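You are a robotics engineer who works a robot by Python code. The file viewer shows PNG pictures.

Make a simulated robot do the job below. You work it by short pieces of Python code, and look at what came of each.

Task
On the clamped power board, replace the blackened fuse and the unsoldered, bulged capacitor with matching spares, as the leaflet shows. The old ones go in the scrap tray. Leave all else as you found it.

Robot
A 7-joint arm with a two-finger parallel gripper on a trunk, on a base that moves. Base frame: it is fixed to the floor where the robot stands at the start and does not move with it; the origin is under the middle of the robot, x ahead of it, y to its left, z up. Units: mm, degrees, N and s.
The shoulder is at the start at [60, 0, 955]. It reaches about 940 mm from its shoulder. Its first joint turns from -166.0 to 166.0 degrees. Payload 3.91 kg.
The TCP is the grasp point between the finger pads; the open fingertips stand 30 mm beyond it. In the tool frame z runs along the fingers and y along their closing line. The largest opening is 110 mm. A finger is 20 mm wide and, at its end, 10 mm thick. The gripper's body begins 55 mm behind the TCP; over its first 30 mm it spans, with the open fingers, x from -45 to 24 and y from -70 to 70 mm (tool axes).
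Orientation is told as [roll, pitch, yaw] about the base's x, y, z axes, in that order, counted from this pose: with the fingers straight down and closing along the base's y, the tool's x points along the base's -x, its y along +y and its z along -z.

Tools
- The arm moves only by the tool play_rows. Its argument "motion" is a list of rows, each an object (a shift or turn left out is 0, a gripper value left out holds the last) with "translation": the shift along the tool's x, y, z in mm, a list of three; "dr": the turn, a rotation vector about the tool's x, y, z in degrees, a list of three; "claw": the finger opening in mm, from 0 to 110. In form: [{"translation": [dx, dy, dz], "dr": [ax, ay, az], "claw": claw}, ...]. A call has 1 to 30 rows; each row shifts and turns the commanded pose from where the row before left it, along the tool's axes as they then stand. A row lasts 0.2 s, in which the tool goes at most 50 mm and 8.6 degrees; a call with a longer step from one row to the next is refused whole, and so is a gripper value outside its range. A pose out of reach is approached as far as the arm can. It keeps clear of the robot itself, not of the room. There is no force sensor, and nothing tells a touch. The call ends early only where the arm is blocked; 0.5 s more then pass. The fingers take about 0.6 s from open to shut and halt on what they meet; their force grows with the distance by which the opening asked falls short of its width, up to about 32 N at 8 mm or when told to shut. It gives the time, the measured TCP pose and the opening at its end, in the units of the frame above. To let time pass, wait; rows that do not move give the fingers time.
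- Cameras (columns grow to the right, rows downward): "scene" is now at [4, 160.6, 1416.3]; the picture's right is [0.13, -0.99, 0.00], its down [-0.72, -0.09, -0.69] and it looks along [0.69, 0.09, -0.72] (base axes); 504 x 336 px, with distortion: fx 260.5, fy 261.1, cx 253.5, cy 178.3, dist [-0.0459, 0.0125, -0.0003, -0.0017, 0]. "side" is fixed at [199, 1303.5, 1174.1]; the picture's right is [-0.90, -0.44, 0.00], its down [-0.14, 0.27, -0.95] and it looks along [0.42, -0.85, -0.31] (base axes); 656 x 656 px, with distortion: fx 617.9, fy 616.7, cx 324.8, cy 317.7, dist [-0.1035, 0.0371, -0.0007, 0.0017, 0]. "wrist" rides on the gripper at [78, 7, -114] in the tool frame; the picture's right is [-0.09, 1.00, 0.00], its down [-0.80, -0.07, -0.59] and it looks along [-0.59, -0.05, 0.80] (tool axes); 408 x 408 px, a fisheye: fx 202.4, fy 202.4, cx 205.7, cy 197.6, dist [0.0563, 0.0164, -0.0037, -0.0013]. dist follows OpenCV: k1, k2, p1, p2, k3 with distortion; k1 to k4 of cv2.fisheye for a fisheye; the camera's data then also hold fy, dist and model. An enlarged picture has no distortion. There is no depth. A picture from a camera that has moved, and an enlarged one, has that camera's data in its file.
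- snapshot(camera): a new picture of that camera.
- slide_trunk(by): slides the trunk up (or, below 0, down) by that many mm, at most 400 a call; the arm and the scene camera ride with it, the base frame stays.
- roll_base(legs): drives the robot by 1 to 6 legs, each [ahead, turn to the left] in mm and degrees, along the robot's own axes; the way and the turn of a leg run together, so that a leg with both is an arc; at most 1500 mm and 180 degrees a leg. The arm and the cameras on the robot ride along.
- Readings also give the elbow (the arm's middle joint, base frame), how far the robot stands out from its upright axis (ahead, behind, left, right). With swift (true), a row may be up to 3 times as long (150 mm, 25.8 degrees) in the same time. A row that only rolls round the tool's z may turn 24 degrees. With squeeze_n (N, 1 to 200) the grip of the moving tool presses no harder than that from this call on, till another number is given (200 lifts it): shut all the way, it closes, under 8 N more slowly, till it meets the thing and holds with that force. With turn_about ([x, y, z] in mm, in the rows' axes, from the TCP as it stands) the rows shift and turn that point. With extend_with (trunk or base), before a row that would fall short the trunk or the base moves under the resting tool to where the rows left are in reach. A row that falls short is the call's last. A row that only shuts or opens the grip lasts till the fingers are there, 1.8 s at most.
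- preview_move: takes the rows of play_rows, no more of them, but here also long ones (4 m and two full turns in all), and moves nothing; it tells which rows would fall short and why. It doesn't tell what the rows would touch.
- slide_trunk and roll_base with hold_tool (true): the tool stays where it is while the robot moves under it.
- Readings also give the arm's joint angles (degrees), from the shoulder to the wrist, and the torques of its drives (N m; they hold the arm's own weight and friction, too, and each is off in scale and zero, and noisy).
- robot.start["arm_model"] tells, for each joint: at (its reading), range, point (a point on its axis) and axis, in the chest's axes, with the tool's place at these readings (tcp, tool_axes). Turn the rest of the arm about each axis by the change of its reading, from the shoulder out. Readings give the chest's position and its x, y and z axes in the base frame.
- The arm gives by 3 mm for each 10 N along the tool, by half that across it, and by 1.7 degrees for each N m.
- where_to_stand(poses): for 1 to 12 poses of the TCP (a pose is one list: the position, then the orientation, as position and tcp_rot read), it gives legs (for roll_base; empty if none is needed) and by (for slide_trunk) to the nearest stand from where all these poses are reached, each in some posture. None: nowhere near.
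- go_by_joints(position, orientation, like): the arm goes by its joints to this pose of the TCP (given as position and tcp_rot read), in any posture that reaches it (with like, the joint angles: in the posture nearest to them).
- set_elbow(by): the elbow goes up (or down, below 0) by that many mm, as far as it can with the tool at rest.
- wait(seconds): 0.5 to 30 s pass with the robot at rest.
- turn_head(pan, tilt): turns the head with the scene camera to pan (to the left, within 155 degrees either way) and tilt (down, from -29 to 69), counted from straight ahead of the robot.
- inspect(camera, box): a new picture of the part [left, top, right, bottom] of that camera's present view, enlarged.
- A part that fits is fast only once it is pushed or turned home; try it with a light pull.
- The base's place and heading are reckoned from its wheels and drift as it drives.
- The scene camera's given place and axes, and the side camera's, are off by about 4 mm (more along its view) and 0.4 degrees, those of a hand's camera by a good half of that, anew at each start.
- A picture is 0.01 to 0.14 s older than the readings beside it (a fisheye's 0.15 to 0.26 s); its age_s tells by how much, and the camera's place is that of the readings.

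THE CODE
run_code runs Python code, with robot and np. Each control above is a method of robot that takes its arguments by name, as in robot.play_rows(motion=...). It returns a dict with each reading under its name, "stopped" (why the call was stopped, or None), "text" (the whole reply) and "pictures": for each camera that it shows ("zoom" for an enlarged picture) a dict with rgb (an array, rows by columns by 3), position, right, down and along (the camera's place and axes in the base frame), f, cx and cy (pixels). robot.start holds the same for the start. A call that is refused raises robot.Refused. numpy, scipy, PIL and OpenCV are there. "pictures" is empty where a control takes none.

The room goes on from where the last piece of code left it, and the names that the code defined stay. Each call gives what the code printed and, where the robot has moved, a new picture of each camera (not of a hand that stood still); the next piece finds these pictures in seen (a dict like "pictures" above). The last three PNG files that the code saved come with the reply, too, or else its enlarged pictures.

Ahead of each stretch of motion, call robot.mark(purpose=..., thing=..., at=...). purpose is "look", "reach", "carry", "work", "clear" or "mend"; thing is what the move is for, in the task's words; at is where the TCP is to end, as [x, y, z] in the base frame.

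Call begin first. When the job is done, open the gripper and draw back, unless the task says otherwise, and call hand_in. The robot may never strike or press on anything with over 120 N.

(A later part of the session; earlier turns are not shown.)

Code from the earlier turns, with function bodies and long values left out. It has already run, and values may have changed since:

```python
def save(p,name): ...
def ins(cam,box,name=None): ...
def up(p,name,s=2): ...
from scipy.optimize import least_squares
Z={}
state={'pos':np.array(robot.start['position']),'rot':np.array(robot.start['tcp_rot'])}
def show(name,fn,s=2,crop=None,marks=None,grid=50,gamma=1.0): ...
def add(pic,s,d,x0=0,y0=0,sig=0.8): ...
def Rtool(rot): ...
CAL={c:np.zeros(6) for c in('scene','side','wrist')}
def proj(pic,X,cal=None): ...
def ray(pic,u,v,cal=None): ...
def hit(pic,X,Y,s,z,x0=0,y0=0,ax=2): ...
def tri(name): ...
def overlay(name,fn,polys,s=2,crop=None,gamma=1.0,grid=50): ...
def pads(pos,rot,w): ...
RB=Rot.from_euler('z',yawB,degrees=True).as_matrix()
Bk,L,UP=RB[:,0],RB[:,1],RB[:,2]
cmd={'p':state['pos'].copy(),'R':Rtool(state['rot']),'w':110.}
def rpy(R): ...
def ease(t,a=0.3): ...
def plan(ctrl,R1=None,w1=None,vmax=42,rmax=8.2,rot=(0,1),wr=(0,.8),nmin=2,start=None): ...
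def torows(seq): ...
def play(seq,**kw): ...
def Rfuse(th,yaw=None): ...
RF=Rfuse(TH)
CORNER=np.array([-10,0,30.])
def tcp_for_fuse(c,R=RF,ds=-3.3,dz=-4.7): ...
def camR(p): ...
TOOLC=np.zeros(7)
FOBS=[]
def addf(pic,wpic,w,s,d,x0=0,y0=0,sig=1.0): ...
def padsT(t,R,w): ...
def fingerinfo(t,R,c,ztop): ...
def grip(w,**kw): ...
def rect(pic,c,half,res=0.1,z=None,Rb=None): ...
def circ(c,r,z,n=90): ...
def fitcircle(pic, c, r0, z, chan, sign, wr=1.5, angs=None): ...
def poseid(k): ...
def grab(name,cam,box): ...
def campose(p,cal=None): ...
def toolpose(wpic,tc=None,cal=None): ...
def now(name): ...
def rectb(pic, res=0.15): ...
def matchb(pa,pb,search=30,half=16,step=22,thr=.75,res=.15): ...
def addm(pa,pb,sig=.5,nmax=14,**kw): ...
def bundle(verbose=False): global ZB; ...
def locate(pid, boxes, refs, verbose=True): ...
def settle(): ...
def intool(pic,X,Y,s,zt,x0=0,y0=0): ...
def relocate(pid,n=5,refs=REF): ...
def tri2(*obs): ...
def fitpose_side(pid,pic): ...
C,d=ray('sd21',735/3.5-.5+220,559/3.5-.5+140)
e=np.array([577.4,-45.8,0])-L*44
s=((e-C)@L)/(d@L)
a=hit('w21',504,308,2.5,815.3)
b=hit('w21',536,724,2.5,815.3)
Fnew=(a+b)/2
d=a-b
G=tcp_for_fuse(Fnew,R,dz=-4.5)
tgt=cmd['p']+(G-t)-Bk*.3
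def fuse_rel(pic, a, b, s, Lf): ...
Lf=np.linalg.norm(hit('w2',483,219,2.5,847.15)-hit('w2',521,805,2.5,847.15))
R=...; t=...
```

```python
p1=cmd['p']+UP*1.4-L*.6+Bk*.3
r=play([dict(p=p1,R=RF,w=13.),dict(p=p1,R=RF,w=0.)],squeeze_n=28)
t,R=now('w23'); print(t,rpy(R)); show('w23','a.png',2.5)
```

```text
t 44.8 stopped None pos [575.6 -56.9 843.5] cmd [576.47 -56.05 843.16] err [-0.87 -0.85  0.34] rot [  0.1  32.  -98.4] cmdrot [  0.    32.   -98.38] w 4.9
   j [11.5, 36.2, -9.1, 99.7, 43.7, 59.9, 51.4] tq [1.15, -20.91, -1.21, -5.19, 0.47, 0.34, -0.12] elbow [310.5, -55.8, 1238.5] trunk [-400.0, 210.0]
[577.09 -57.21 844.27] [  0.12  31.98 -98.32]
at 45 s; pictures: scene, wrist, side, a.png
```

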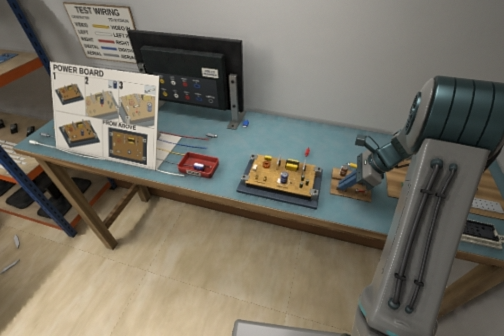

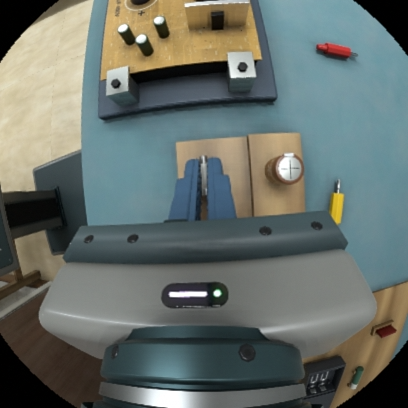

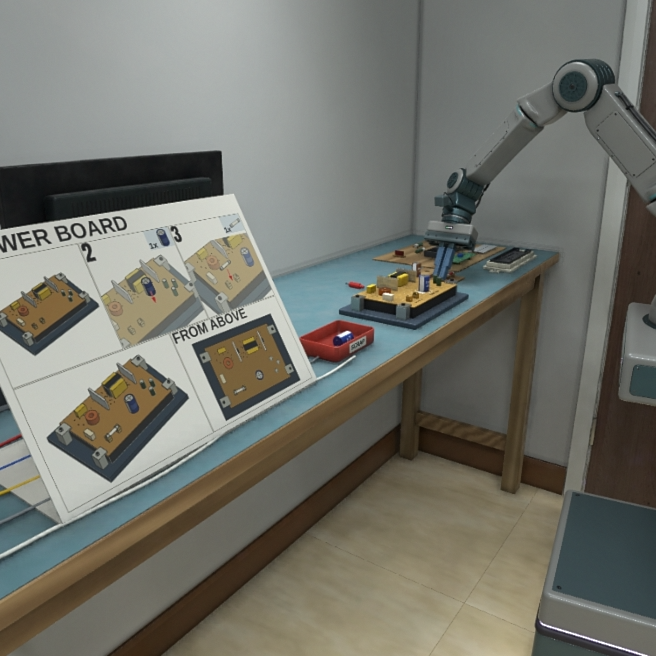

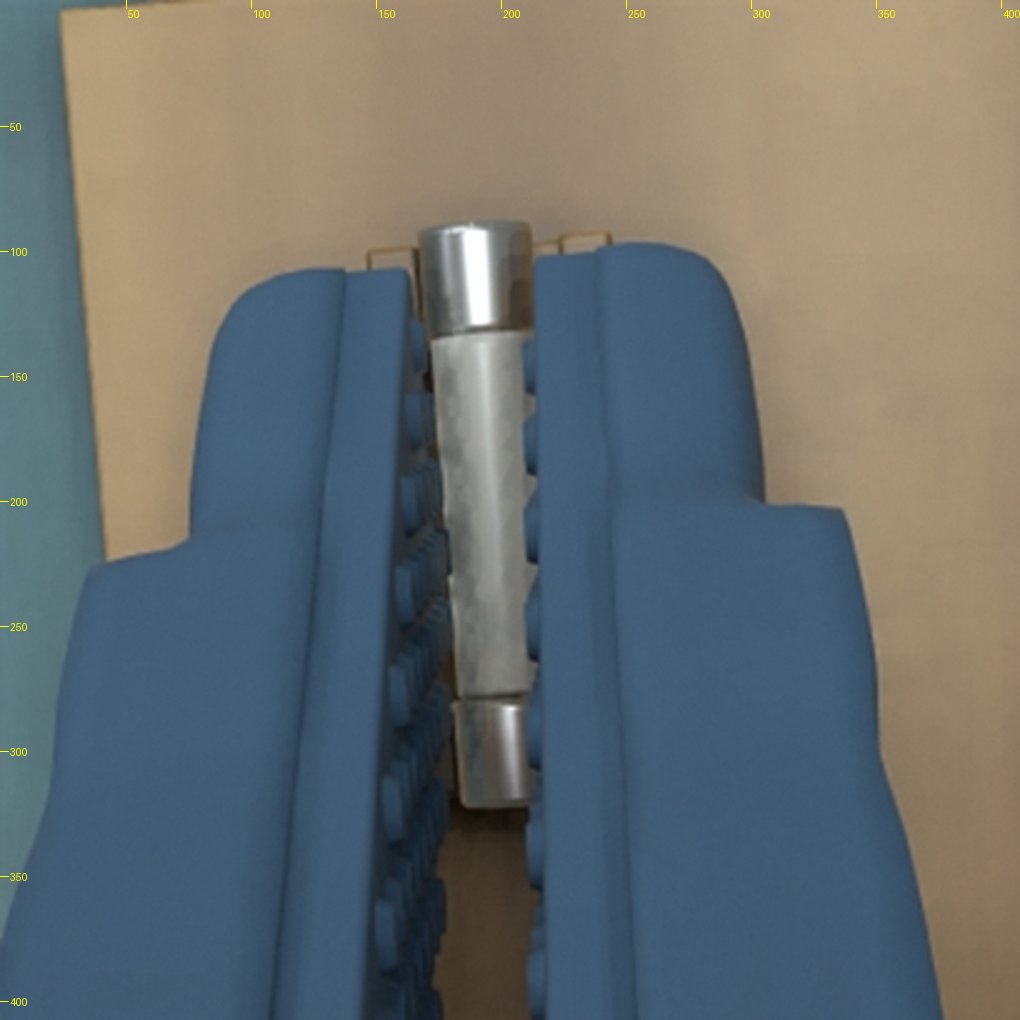

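```python
c,t,R=fuse_rel('w23',(474,222),(513,807),2.5,Lf); fingerinfo(t,R,c,c[2]+1.9); FT=R.T@(c-t)
cs=[hit('w1_f',*q,3,845.9) for q in [(522,294),(705,276),(573,949),(752,935)]]; CL=np.mean(cs,0)
cs=[hit('w2',*q,2.5,845.9) for q in [(386,194),(569,179),(433,848),(618,835)]]; print(CL,np.mean(cs,0))
CL[2]=844.1
FT[1]=0
SEATF=CL-RF@FT; H=SEATF+UP*8+Bk*.6
robot.mark(purpose='carry',thing='spare ceramic fuse',at=[round(float(x),1) for x in SEATF])
p0=cmd['p']
seq=plan([p0+UP*70,p0+UP*100+L*10,H+UP*55-L*70,H+UP*60,H+UP*30,H],vmax=36,nmin=11)
for s in seq: print((s['p']+RF@CORNER).round(0),end=' ')
assert min((s['p']+RF@CORNER)[2] for s in seq if 40<(s['p']+RF@CORNER)[1]<170)>879
r=play(seq); settle()
BOXF=[[172,142,240,210],[175,95,243,163],[235,100,303,168],[235,150,303,218]]
REFF=['w1_f','w1_a','w1_b','w1_c','w6_f','w6_g','w6_i']
t,R=locate('w24',BOXF,REFF); print((t+R@FT-CL)@RB)
grab('sd24','side',[360,235,470,345]); grab('sc24','scene',[240,148,324,204])
show('w24_0','a.png',2.5); show('sd24','b.png',8,crop=(240,290,380,410),gamma=.8,grid=10); show('sc24','c.png',7,crop=(70,110,200,220),gamma=.7,grid=10)
```

```text
w23 centre [578.81 -46.39 818.  ] in tool [-4.62  0.07 28.09]
corner rel (back,left,up) [-0.07 -3.55 -4.47] depth 6.37 span at wall top -7.53 6.65
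[557.81 207.71 845.9 ] [557.84 207.76 845.9 ]
[578. -49. 820.] [577. -47. 841.] [576. -33. 869.] [572.  -3. 886.] [568.  32. 895.] [565.  67. 899.] [561. 102. 900.] [559. 137. 898.] [558. 172. 891.] [558. 198. 875.] [558. 204. 855.] [558. 204. 848.] t 47.7 stopped None pos [556.9 196.2 879.1] cmd [556.81 196.77 878.37] err [ 0.09 -0.57  0.73] rot [  0.1  32.  -98.4] cmdrot [  0.    32.   -98.38] w 4.9
   j [-11.3, 28.2, -1.0, 106.5, 46.7, 44.3, 74.7] tq [0.98, -19.28, -0.36, -5.02, 0.5, 0.09, -0.08] elbow [269.5, 40.1, 1272.8] trunk [-400.0, 210.0]
w24 n 1387 rms px 0.32 corr [ 0.35 -0.94  0.94 -0.02 -0.06 -0.09] tool [556.81 196.35 878.16] [  0.06  31.88 -98.38]
[ 0.69 -0.47  7.77]
at 48 s; pictures: scene, wrist, side, a.png, b.png, c.png
```

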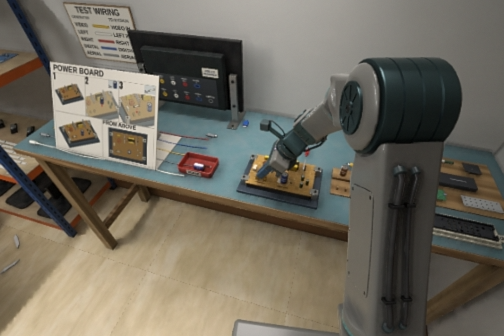

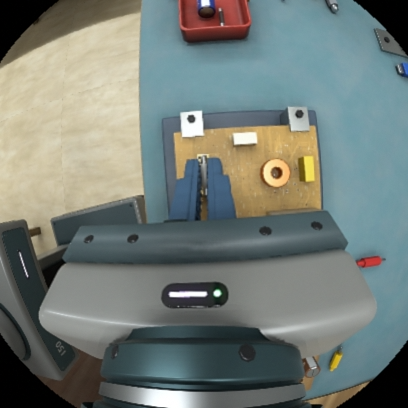

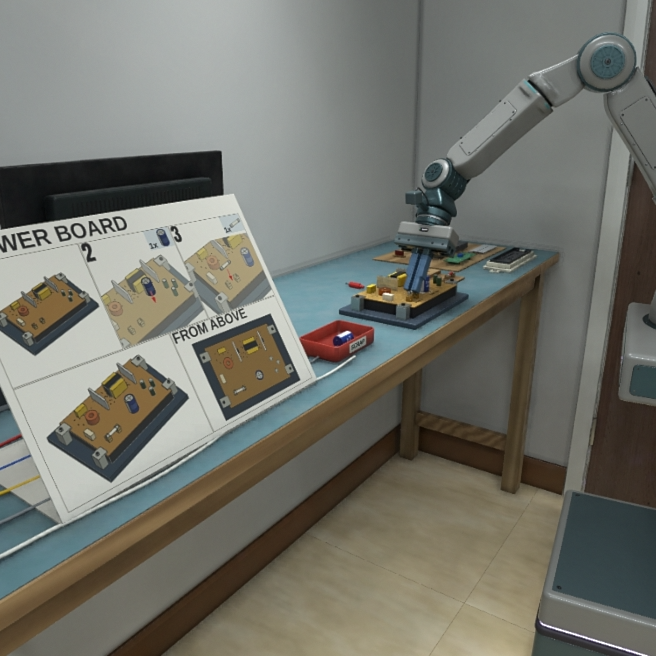

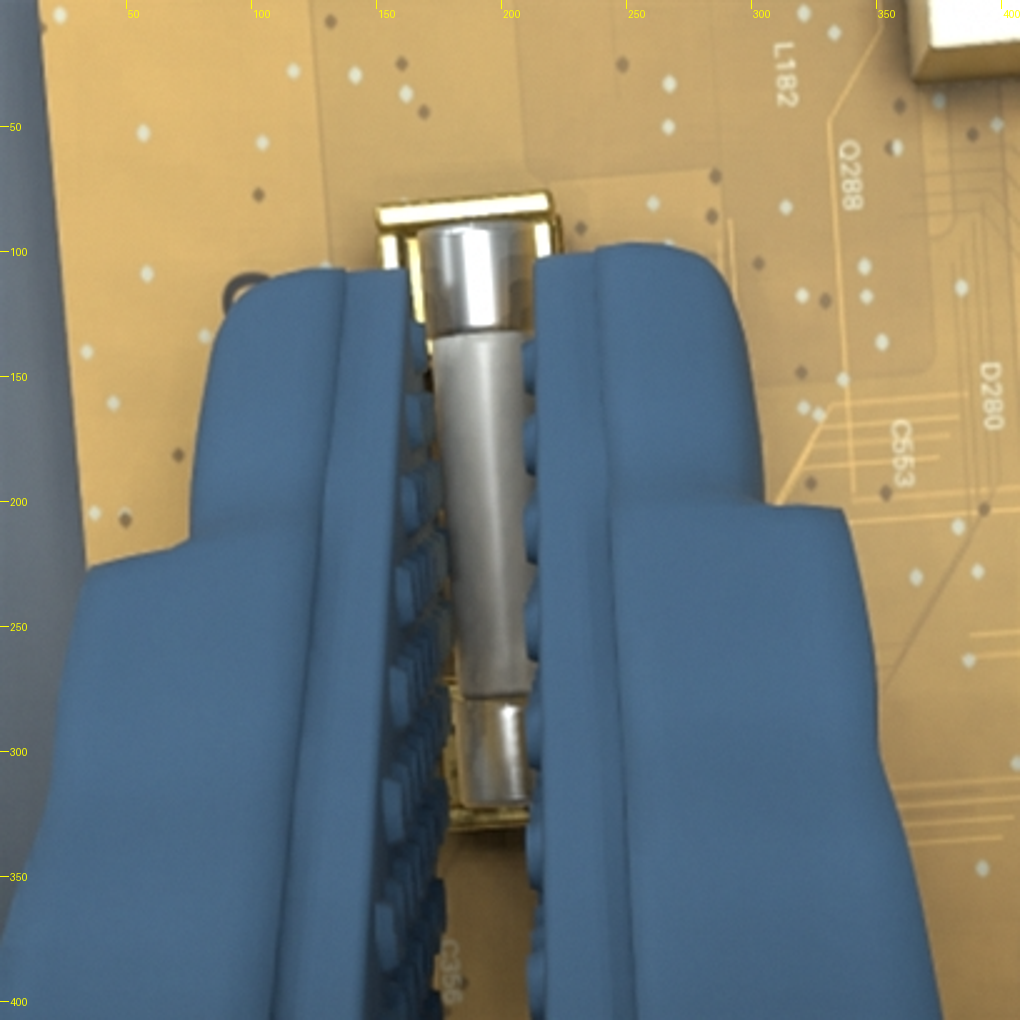

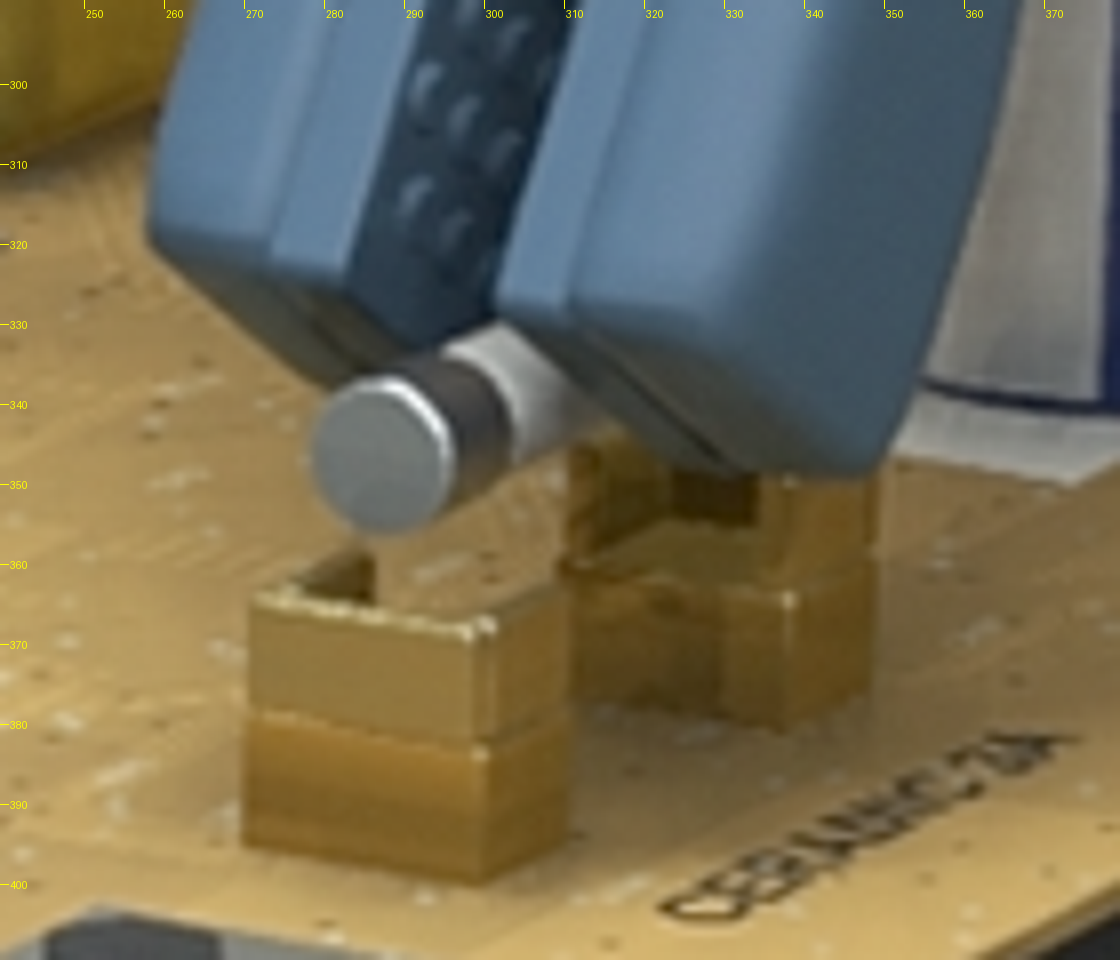

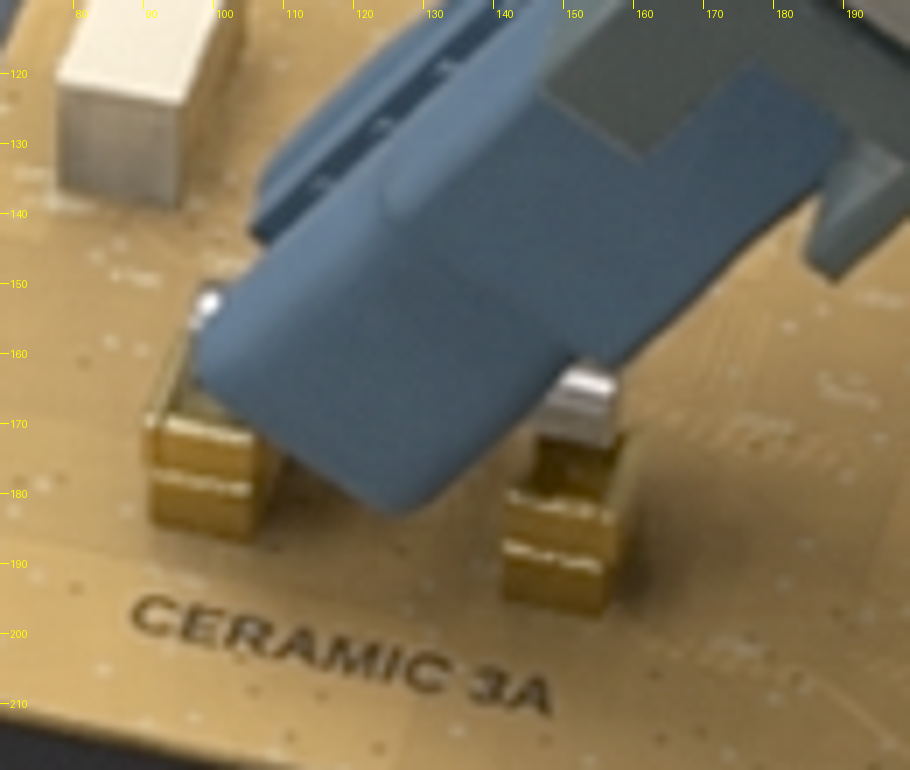

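```python
C,d=ray('sd24',381/8-.5+240,457/8-.5+290); s=((CL+L*15.5-C)@L)/(d@L); print('left end by side cam',(C+s*d-CL)@RB)
c,_,_=fuse_rel('w24_0',(474,222),(513,807),2.5,Lf); print((c-CL)@RB)
robot.mark(purpose='work',thing='spare ceramic fuse',at=[round(float(x),1) for x in SEATF])
r=play(plan([cmd['p']-Bk*.55+L*.4-UP*2.6],vmax=3,nmin=2)); settle()
t,R=locate('w25',BOXF,REFF); print((t+R@FT-CL)@RB)
grab('sd25','side',[360,235,470,345])
show('w25_0','a.png',2.5); show('sd25','b.png',8,crop=(240,290,380,410),gamma=.8,grid=10)
```

```text
left end by side cam [ 0.72 15.5   7.51]
w24_0 centre [558.5  207.13 851.86] in tool [-4.63  0.08 28.1 ]
[ 0.77 -0.47  7.76]
t 48.7 stopped None pos [555.2 196.9 876.2] cmd [556.32 197.25 875.77] err [-1.12 -0.35  0.43] rot [  0.1  32.  -98.4] cmdrot [  0.    32.   -98.38] w 4.9
   j [-11.3, 28.4, -0.9, 106.8, 47.0, 43.9, 74.5] tq [0.8, -18.84, -0.46, -5.48, 0.54, 0.12, -0.13] elbow [269.9, 42.6, 1269.2] trunk [-400.0, 210.0]
w25 n 1353 rms px 0.34 corr [ 0.4   0.42  0.22 -0.05 -0.07 -0.02] tool [555.69 197.44 875.68] [  0.05  31.91 -98.38]
[-0.58  0.46  5.29]
at 49 s; pictures: scene, wrist, side, a.png, b.png
```

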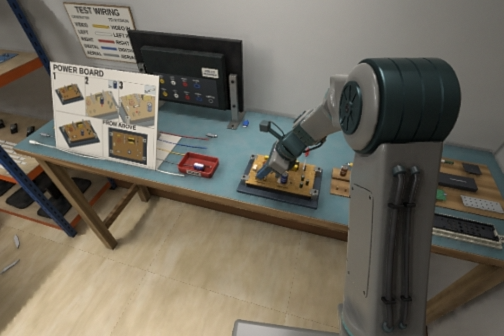

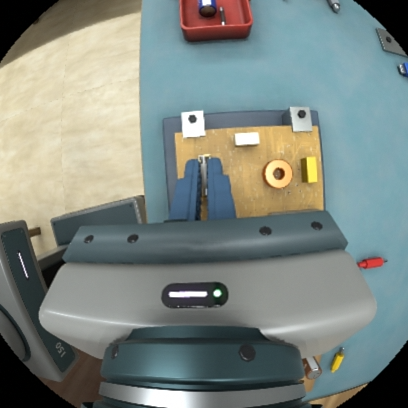

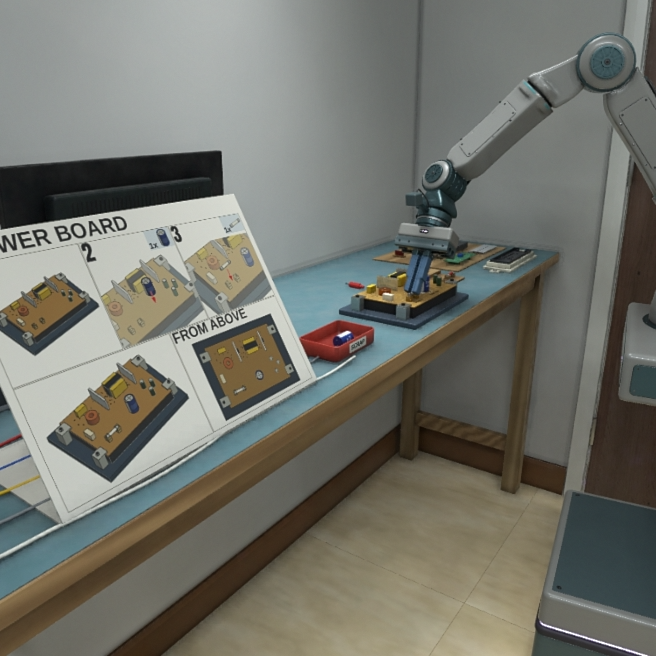

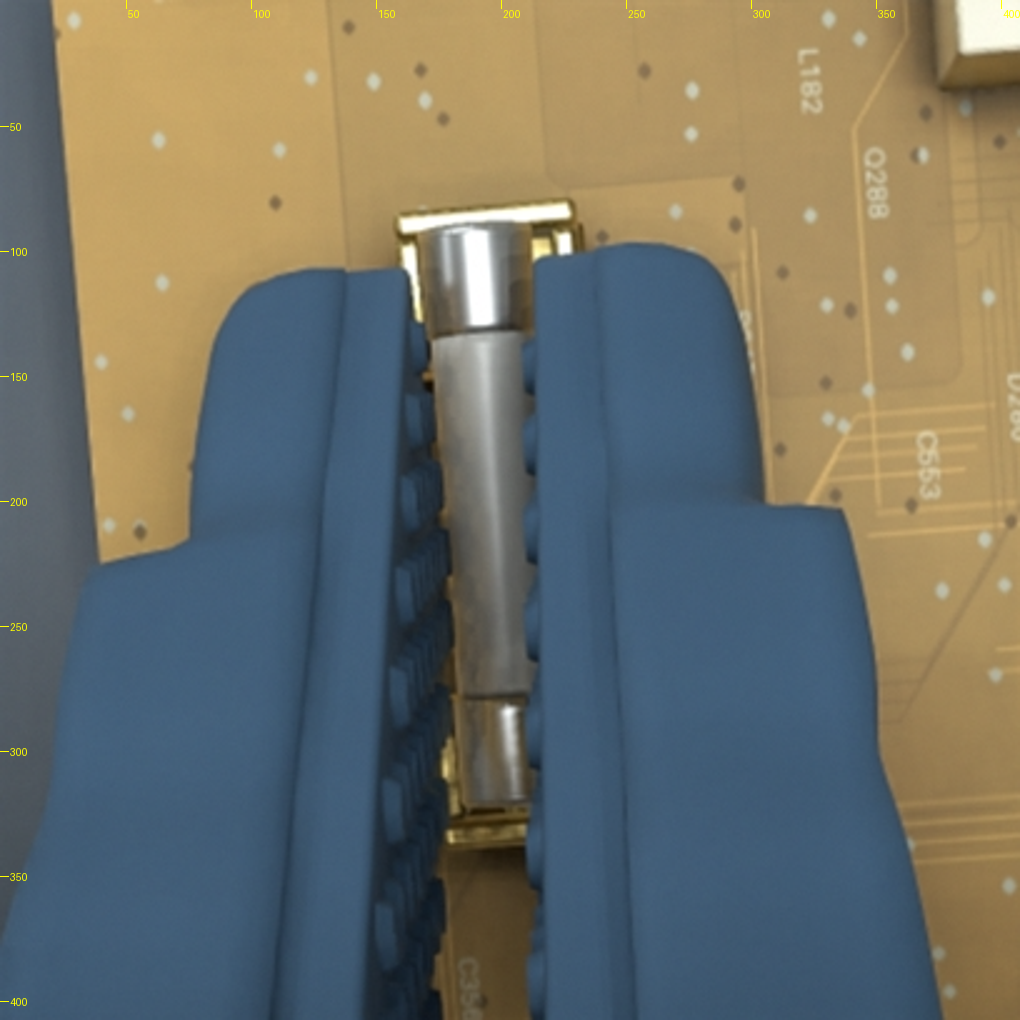

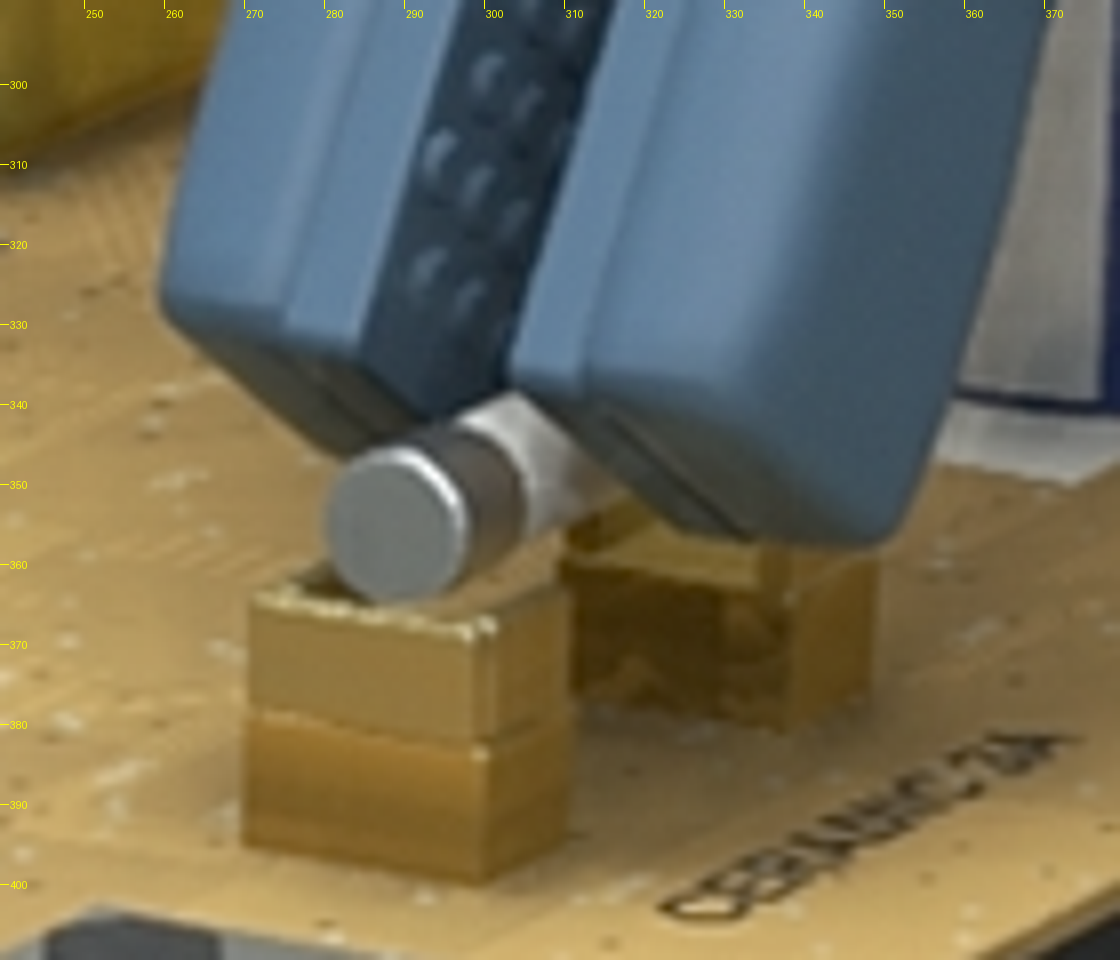

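```python
p0=cmd['p']; q=p0+Bk*.3-L*.25
seq=[dict(p=q-UP*z,R=RF,w=0.) for z in (0.7,2.2,4.0,5.6,6.6)]
r=play(seq); settle()
t,R=locate('w26',BOXF,REFF); print((t+R@FT-CL)@RB,state['r']['joint torques'])
grab('sd26','side',[360,235,470,345])
show('w26_0','a.png',2.5); show('sd26','b.png',8,crop=(240,290,380,410),gamma=.8,grid=10)
```

```text
t 50.5 stopped None pos [556.1 198.1 871. ] cmd [556.58 196.96 869.17] err [-0.48  1.14  1.83] rot [  0.2  32.2 -98.3] cmdrot [  0.    32.   -98.38] w 4.9
   j [-11.0, 28.9, -0.6, 106.9, 47.6, 43.4, 73.5] tq [1.92, -17.21, -0.82, -3.99, 0.03, -0.07, -0.06] elbow [274.9, 40.6, 1267.8] trunk [-400.0, 210.0]
w26 n 1310 rms px 0.39 corr [-0.13 -0.4   1.34 -0.06 -0.01  0.06] tool [556.07 196.8  870.9 ] [  0.15  32.1  -98.32]
[-0.08 -0.03  0.55] [1.44, -16.94, -0.71, -4.08, -0.02, -0.1, -0.11]
at 51 s; pictures: scene, wrist, side, a.png, b.png
```

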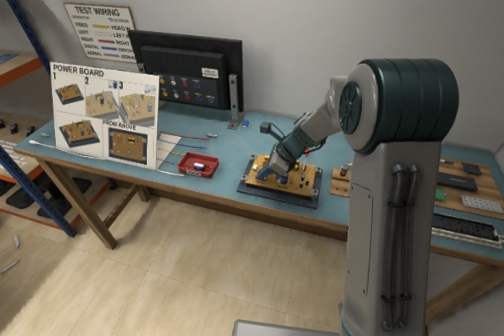

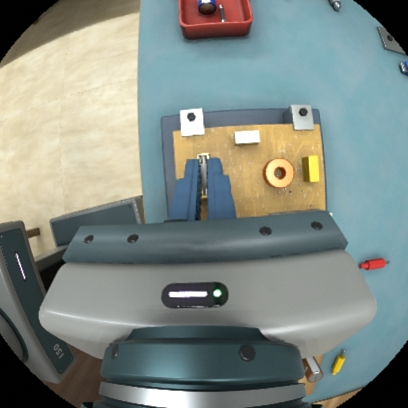

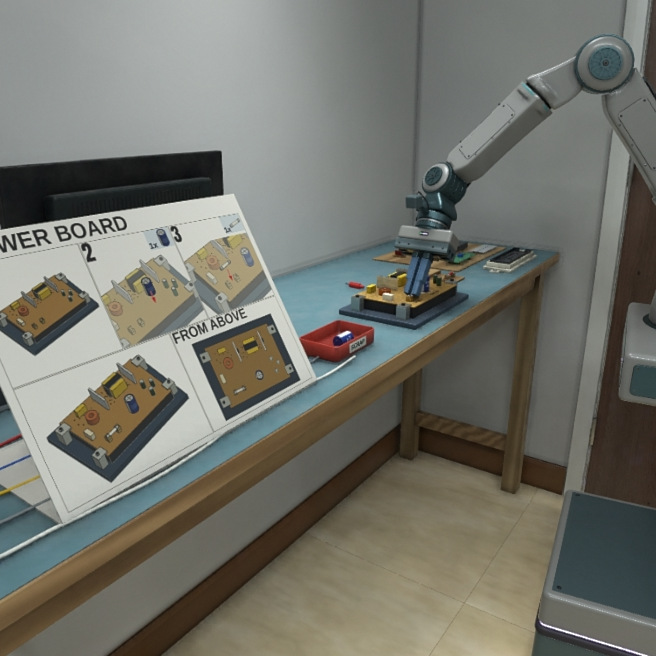

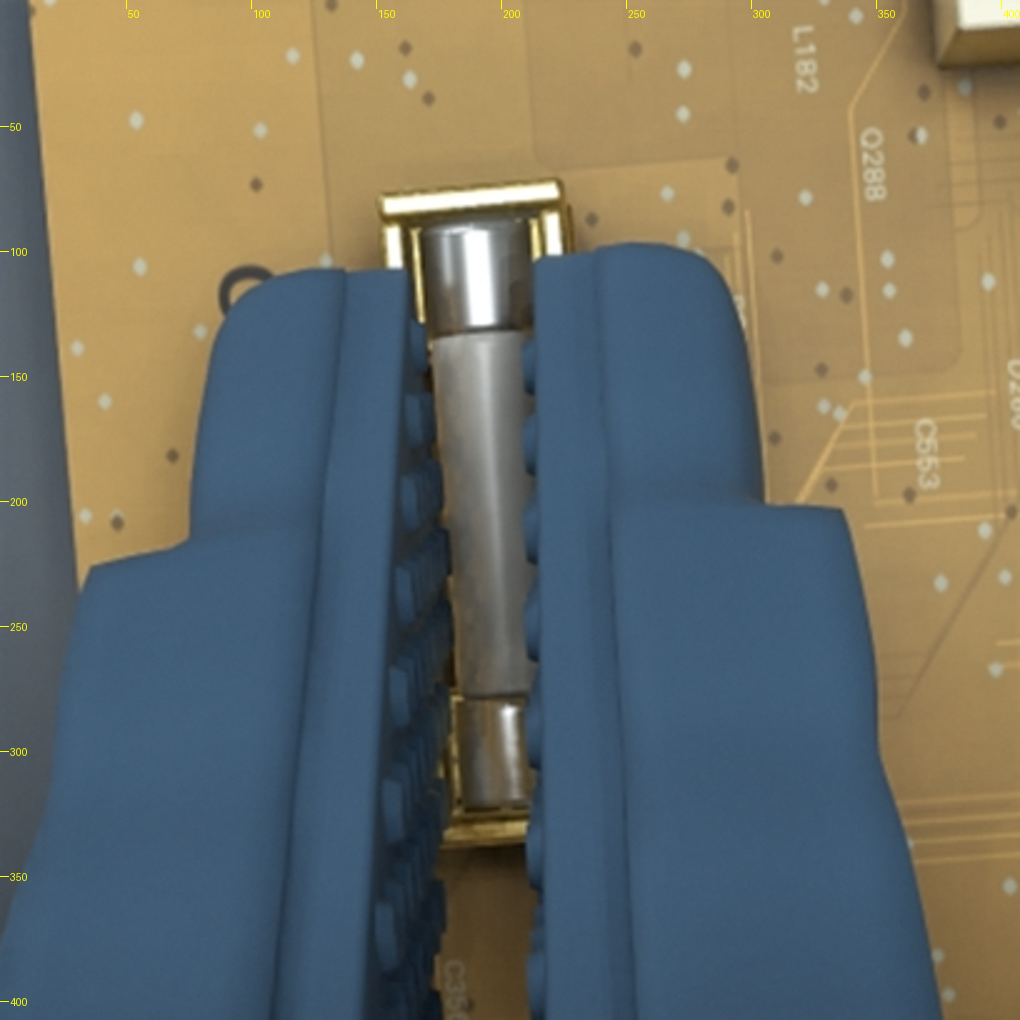

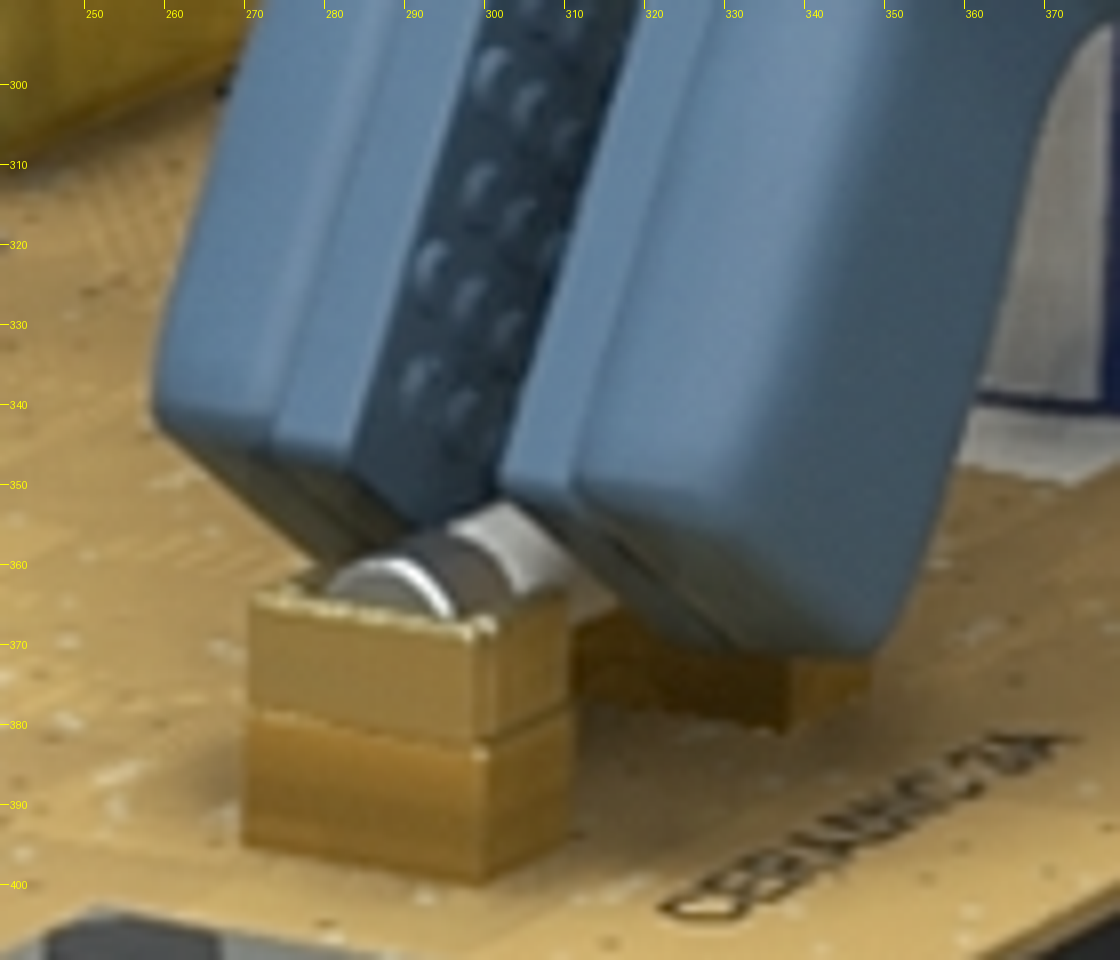

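```python
r=play(plan([cmd['p']-UP*2.6],vmax=1.5)); settle()
t,R=locate('w27',BOXF,REFF); print((t+R@FT-CL)@RB,state['r']['joint torques'])
grab('sd27','side',[360,235,470,345])
show('w27_0','a.png',2.5); show('sd27','b.png',8,crop=(240,290,380,410),gamma=.8,grid=10)
```

```text
t 51.6 stopped None pos [556.  198.1 871. ] cmd [556.58 196.96 866.57] err [-0.58  1.14  4.43] rot [  0.3  32.3 -98.2] cmdrot [  0.    32.   -98.38] w 4.9
   j [-10.8, 29.0, -0.5, 107.0, 47.8, 43.3, 73.2] tq [1.54, -12.71, -0.91, -2.29, -0.34, -0.58, -0.17] elbow [274.9, 40.6, 1267.8] trunk [-400.0, 210.0]
w27 n 1311 rms px 0.39 corr [ 0.1   0.11  0.47 -0.07 -0.04  0.  ] tool [556.01 196.72 870.87] [  0.26  32.28 -98.25]
[-0.08 -0.04  0.55] [0.96, -13.25, -1.4, -2.55, -0.51, -0.43, -0.09]
at 52 s; pictures: scene, wrist, side, a.png, b.png
```

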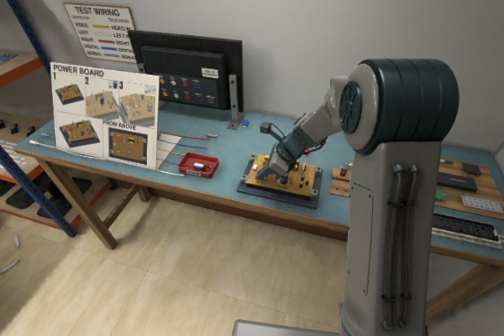

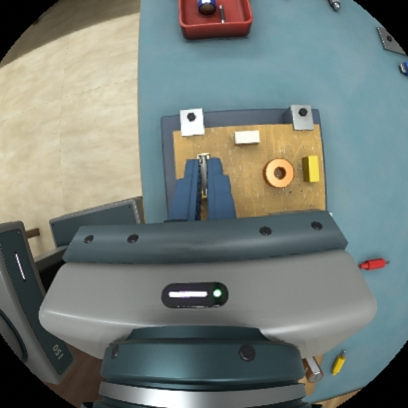

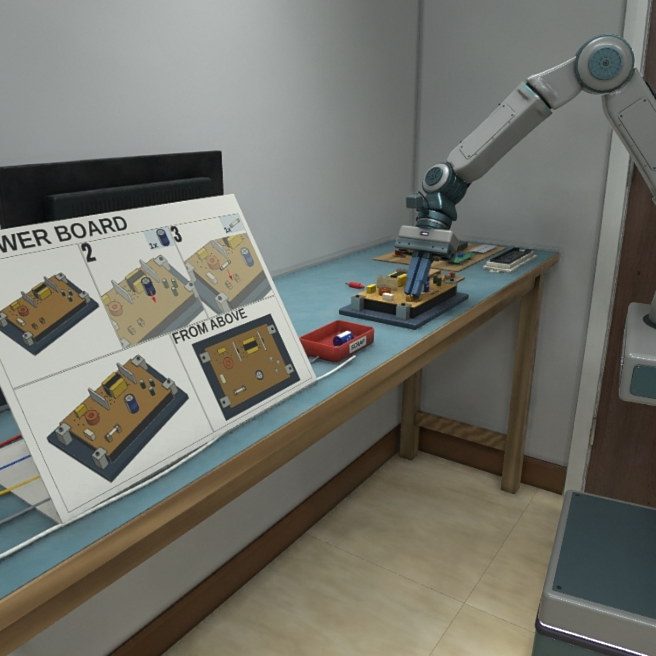

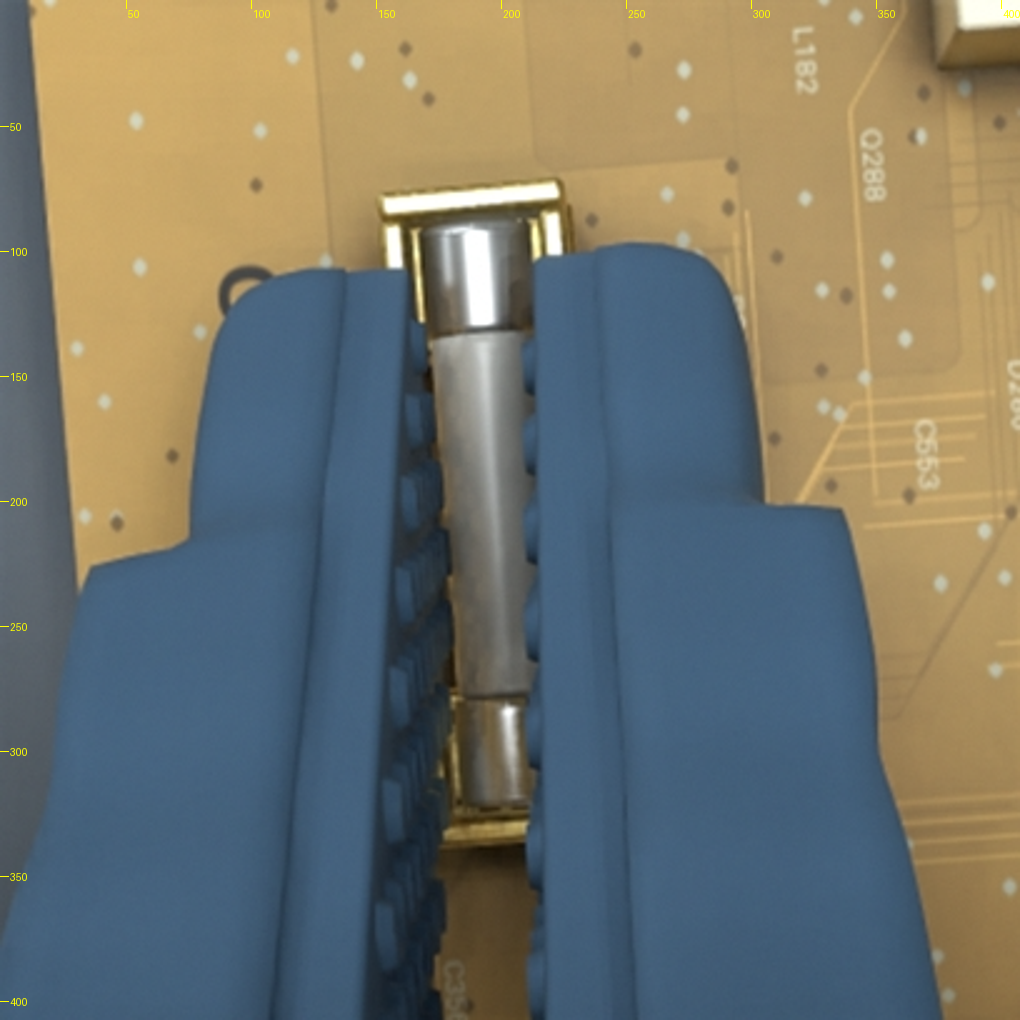

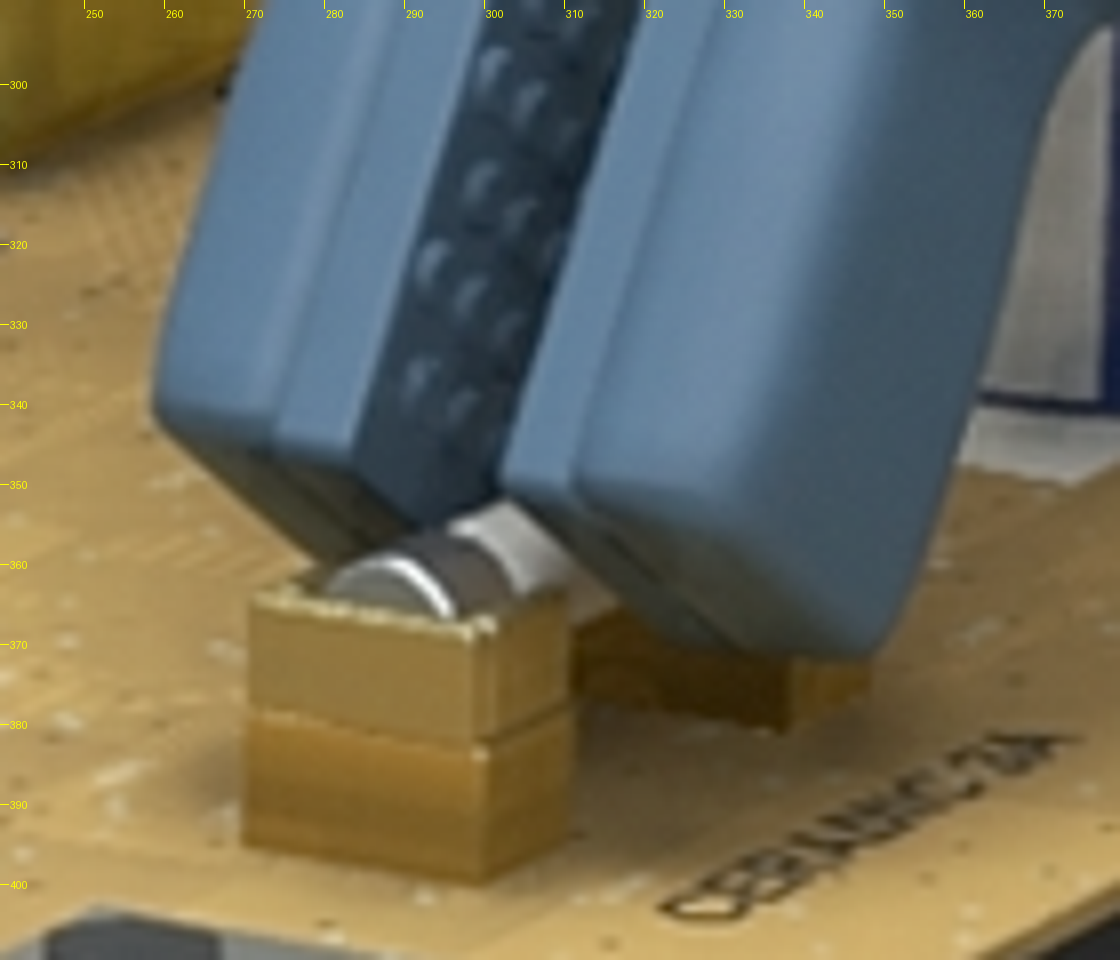

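```python
tgt=cmd['p'].copy(); tgt[2]=871.95
robot.mark(purpose='work',thing='spare ceramic fuse',at=[round(float(x),1) for x in tgt])
r=play(plan([tgt],vmax=3)); print(r['joint torques']); settle()
t,R=locate('w28',BOXF,REFF); print((t+R@FT-CL)@RB,state['r']['joint torques'])
grab('sd28','side',[360,235,470,345])
show('sd28','b.png',8,crop=(240,290,380,410),gamma=.8,grid=10)
```

```text
t 52.7 stopped None pos [556.1 198.2 871.1] cmd [556.58 196.96 871.95] err [-0.48  1.24 -0.85] rot [  0.1  32.2 -98.4] cmdrot [  0.    32.   -98.38] w 4.9
   j [-11.0, 28.9, -0.6, 106.9, 47.5, 43.5, 73.7] tq [0.98, -19.48, -0.71, -5.04, 0.26, 0.06, -0.13] elbow [273.5, 42.8, 1268.4] trunk [-400.0, 210.0]
[0.98, -19.48, -0.71, -5.04, 0.26, 0.06, -0.13]
w28 n 1312 rms px 0.4 corr [ 0.94 -0.18  0.36  0.02 -0.02 -0.01] tool [556.1  196.97 870.97] [  0.08  31.9  -98.37]
[-0.09  0.05  0.58] [1.17, -19.0, -0.33, -5.44, 0.4, 0.11, -0.11]
at 53 s; pictures: scene, wrist, side, b.png
```

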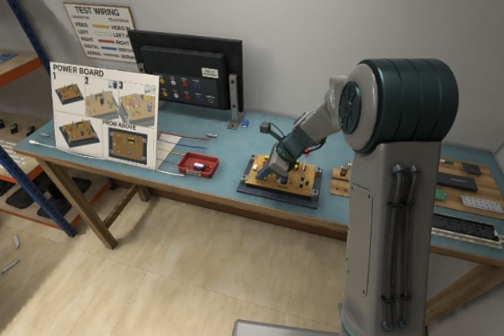

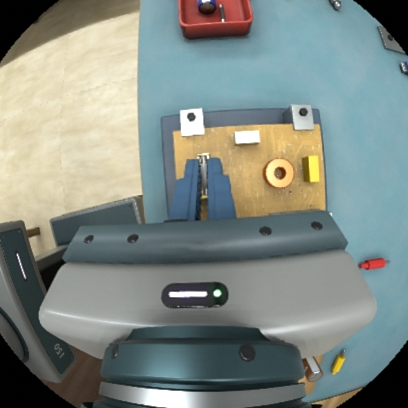

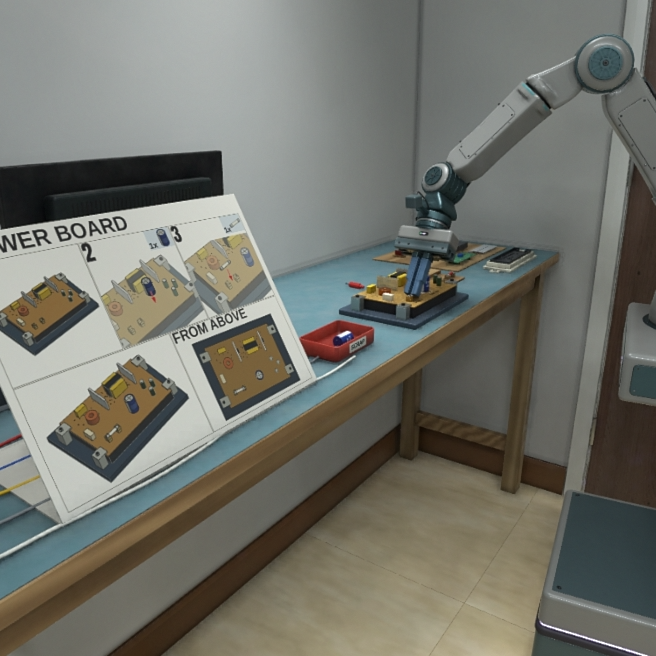

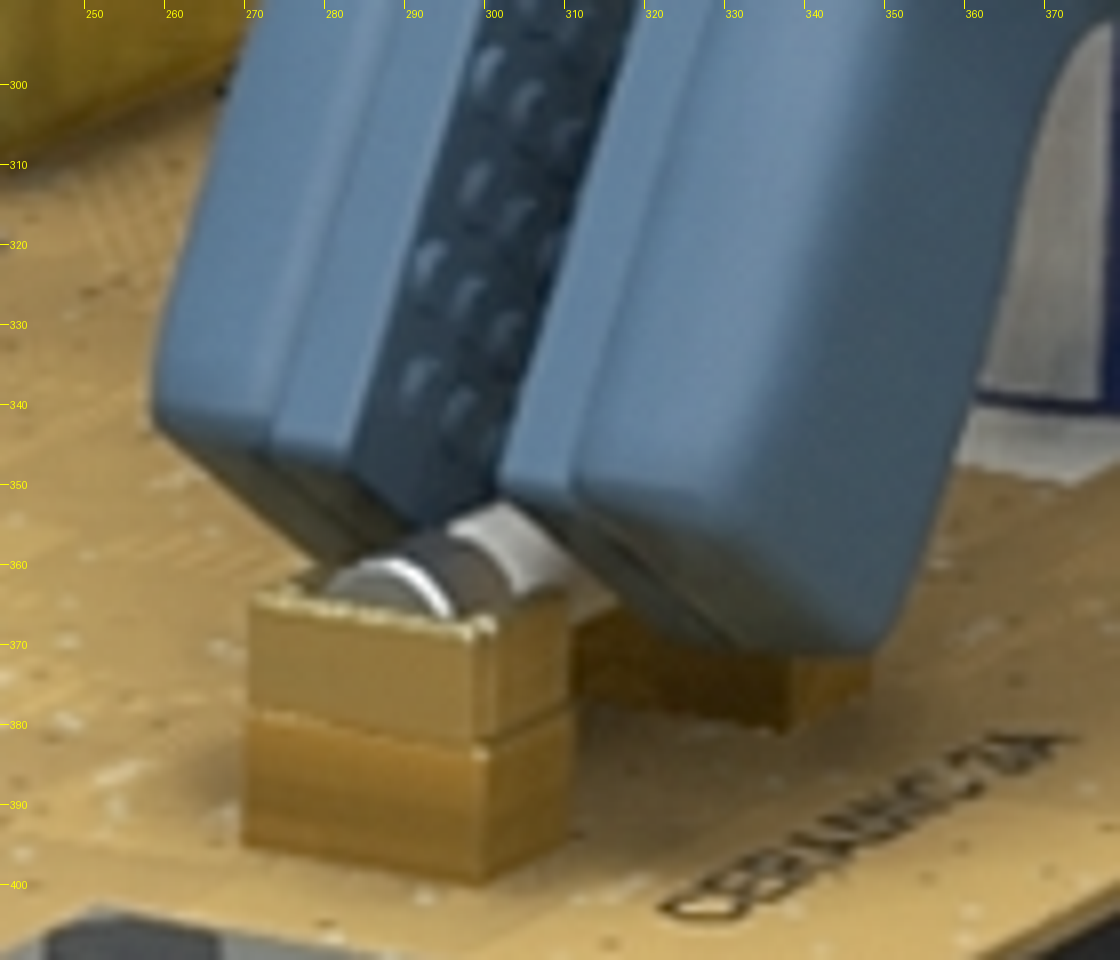

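```python
tgt=cmd['p']+UP*1.0
r=play(plan([tgt],vmax=3)); print(r['joint torques']); settle()
t,R=locate('w29',BOXF,REFF); print((t+R@FT-CL)@RB,state['r']['joint torques'])
grab('sd29','side',[360,235,470,345])
show('sd29','b.png',8,crop=(240,290,380,410),gamma=.8,grid=10); show('w29_0','a.png',2.5)
```

```text
t 53.9 stopped None pos [556.2 198.3 871.1] cmd [556.58 196.96 872.95] err [-0.38  1.34 -1.85] rot [  0.   31.9 -98.4] cmdrot [  0.    32.   -98.38] w 4.9
   j [-11.1, 28.8, -0.7, 106.9, 47.2, 43.5, 74.0] tq [0.83, -22.73, -0.73, -7.02, 0.75, 0.18, -0.05] elbow [271.5, 39.0, 1272.2] trunk [-400.0, 210.0]
[0.83, -22.73, -0.73, -7.02, 0.75, 0.18, -0.05]
w29 n 1351 rms px 0.37 corr [ 0.56 -0.74 -0.4  -0.12  0.06 -0.04] tool [556.4  196.86 873.39] [  0.13  31.91 -98.36]
[ 0.25 -0.02  3.01] [1.27, -19.03, -0.37, -5.16, 0.48, 0.23, -0.11]
at 54 s; pictures: scene, wrist, side, b.png, a.png
```

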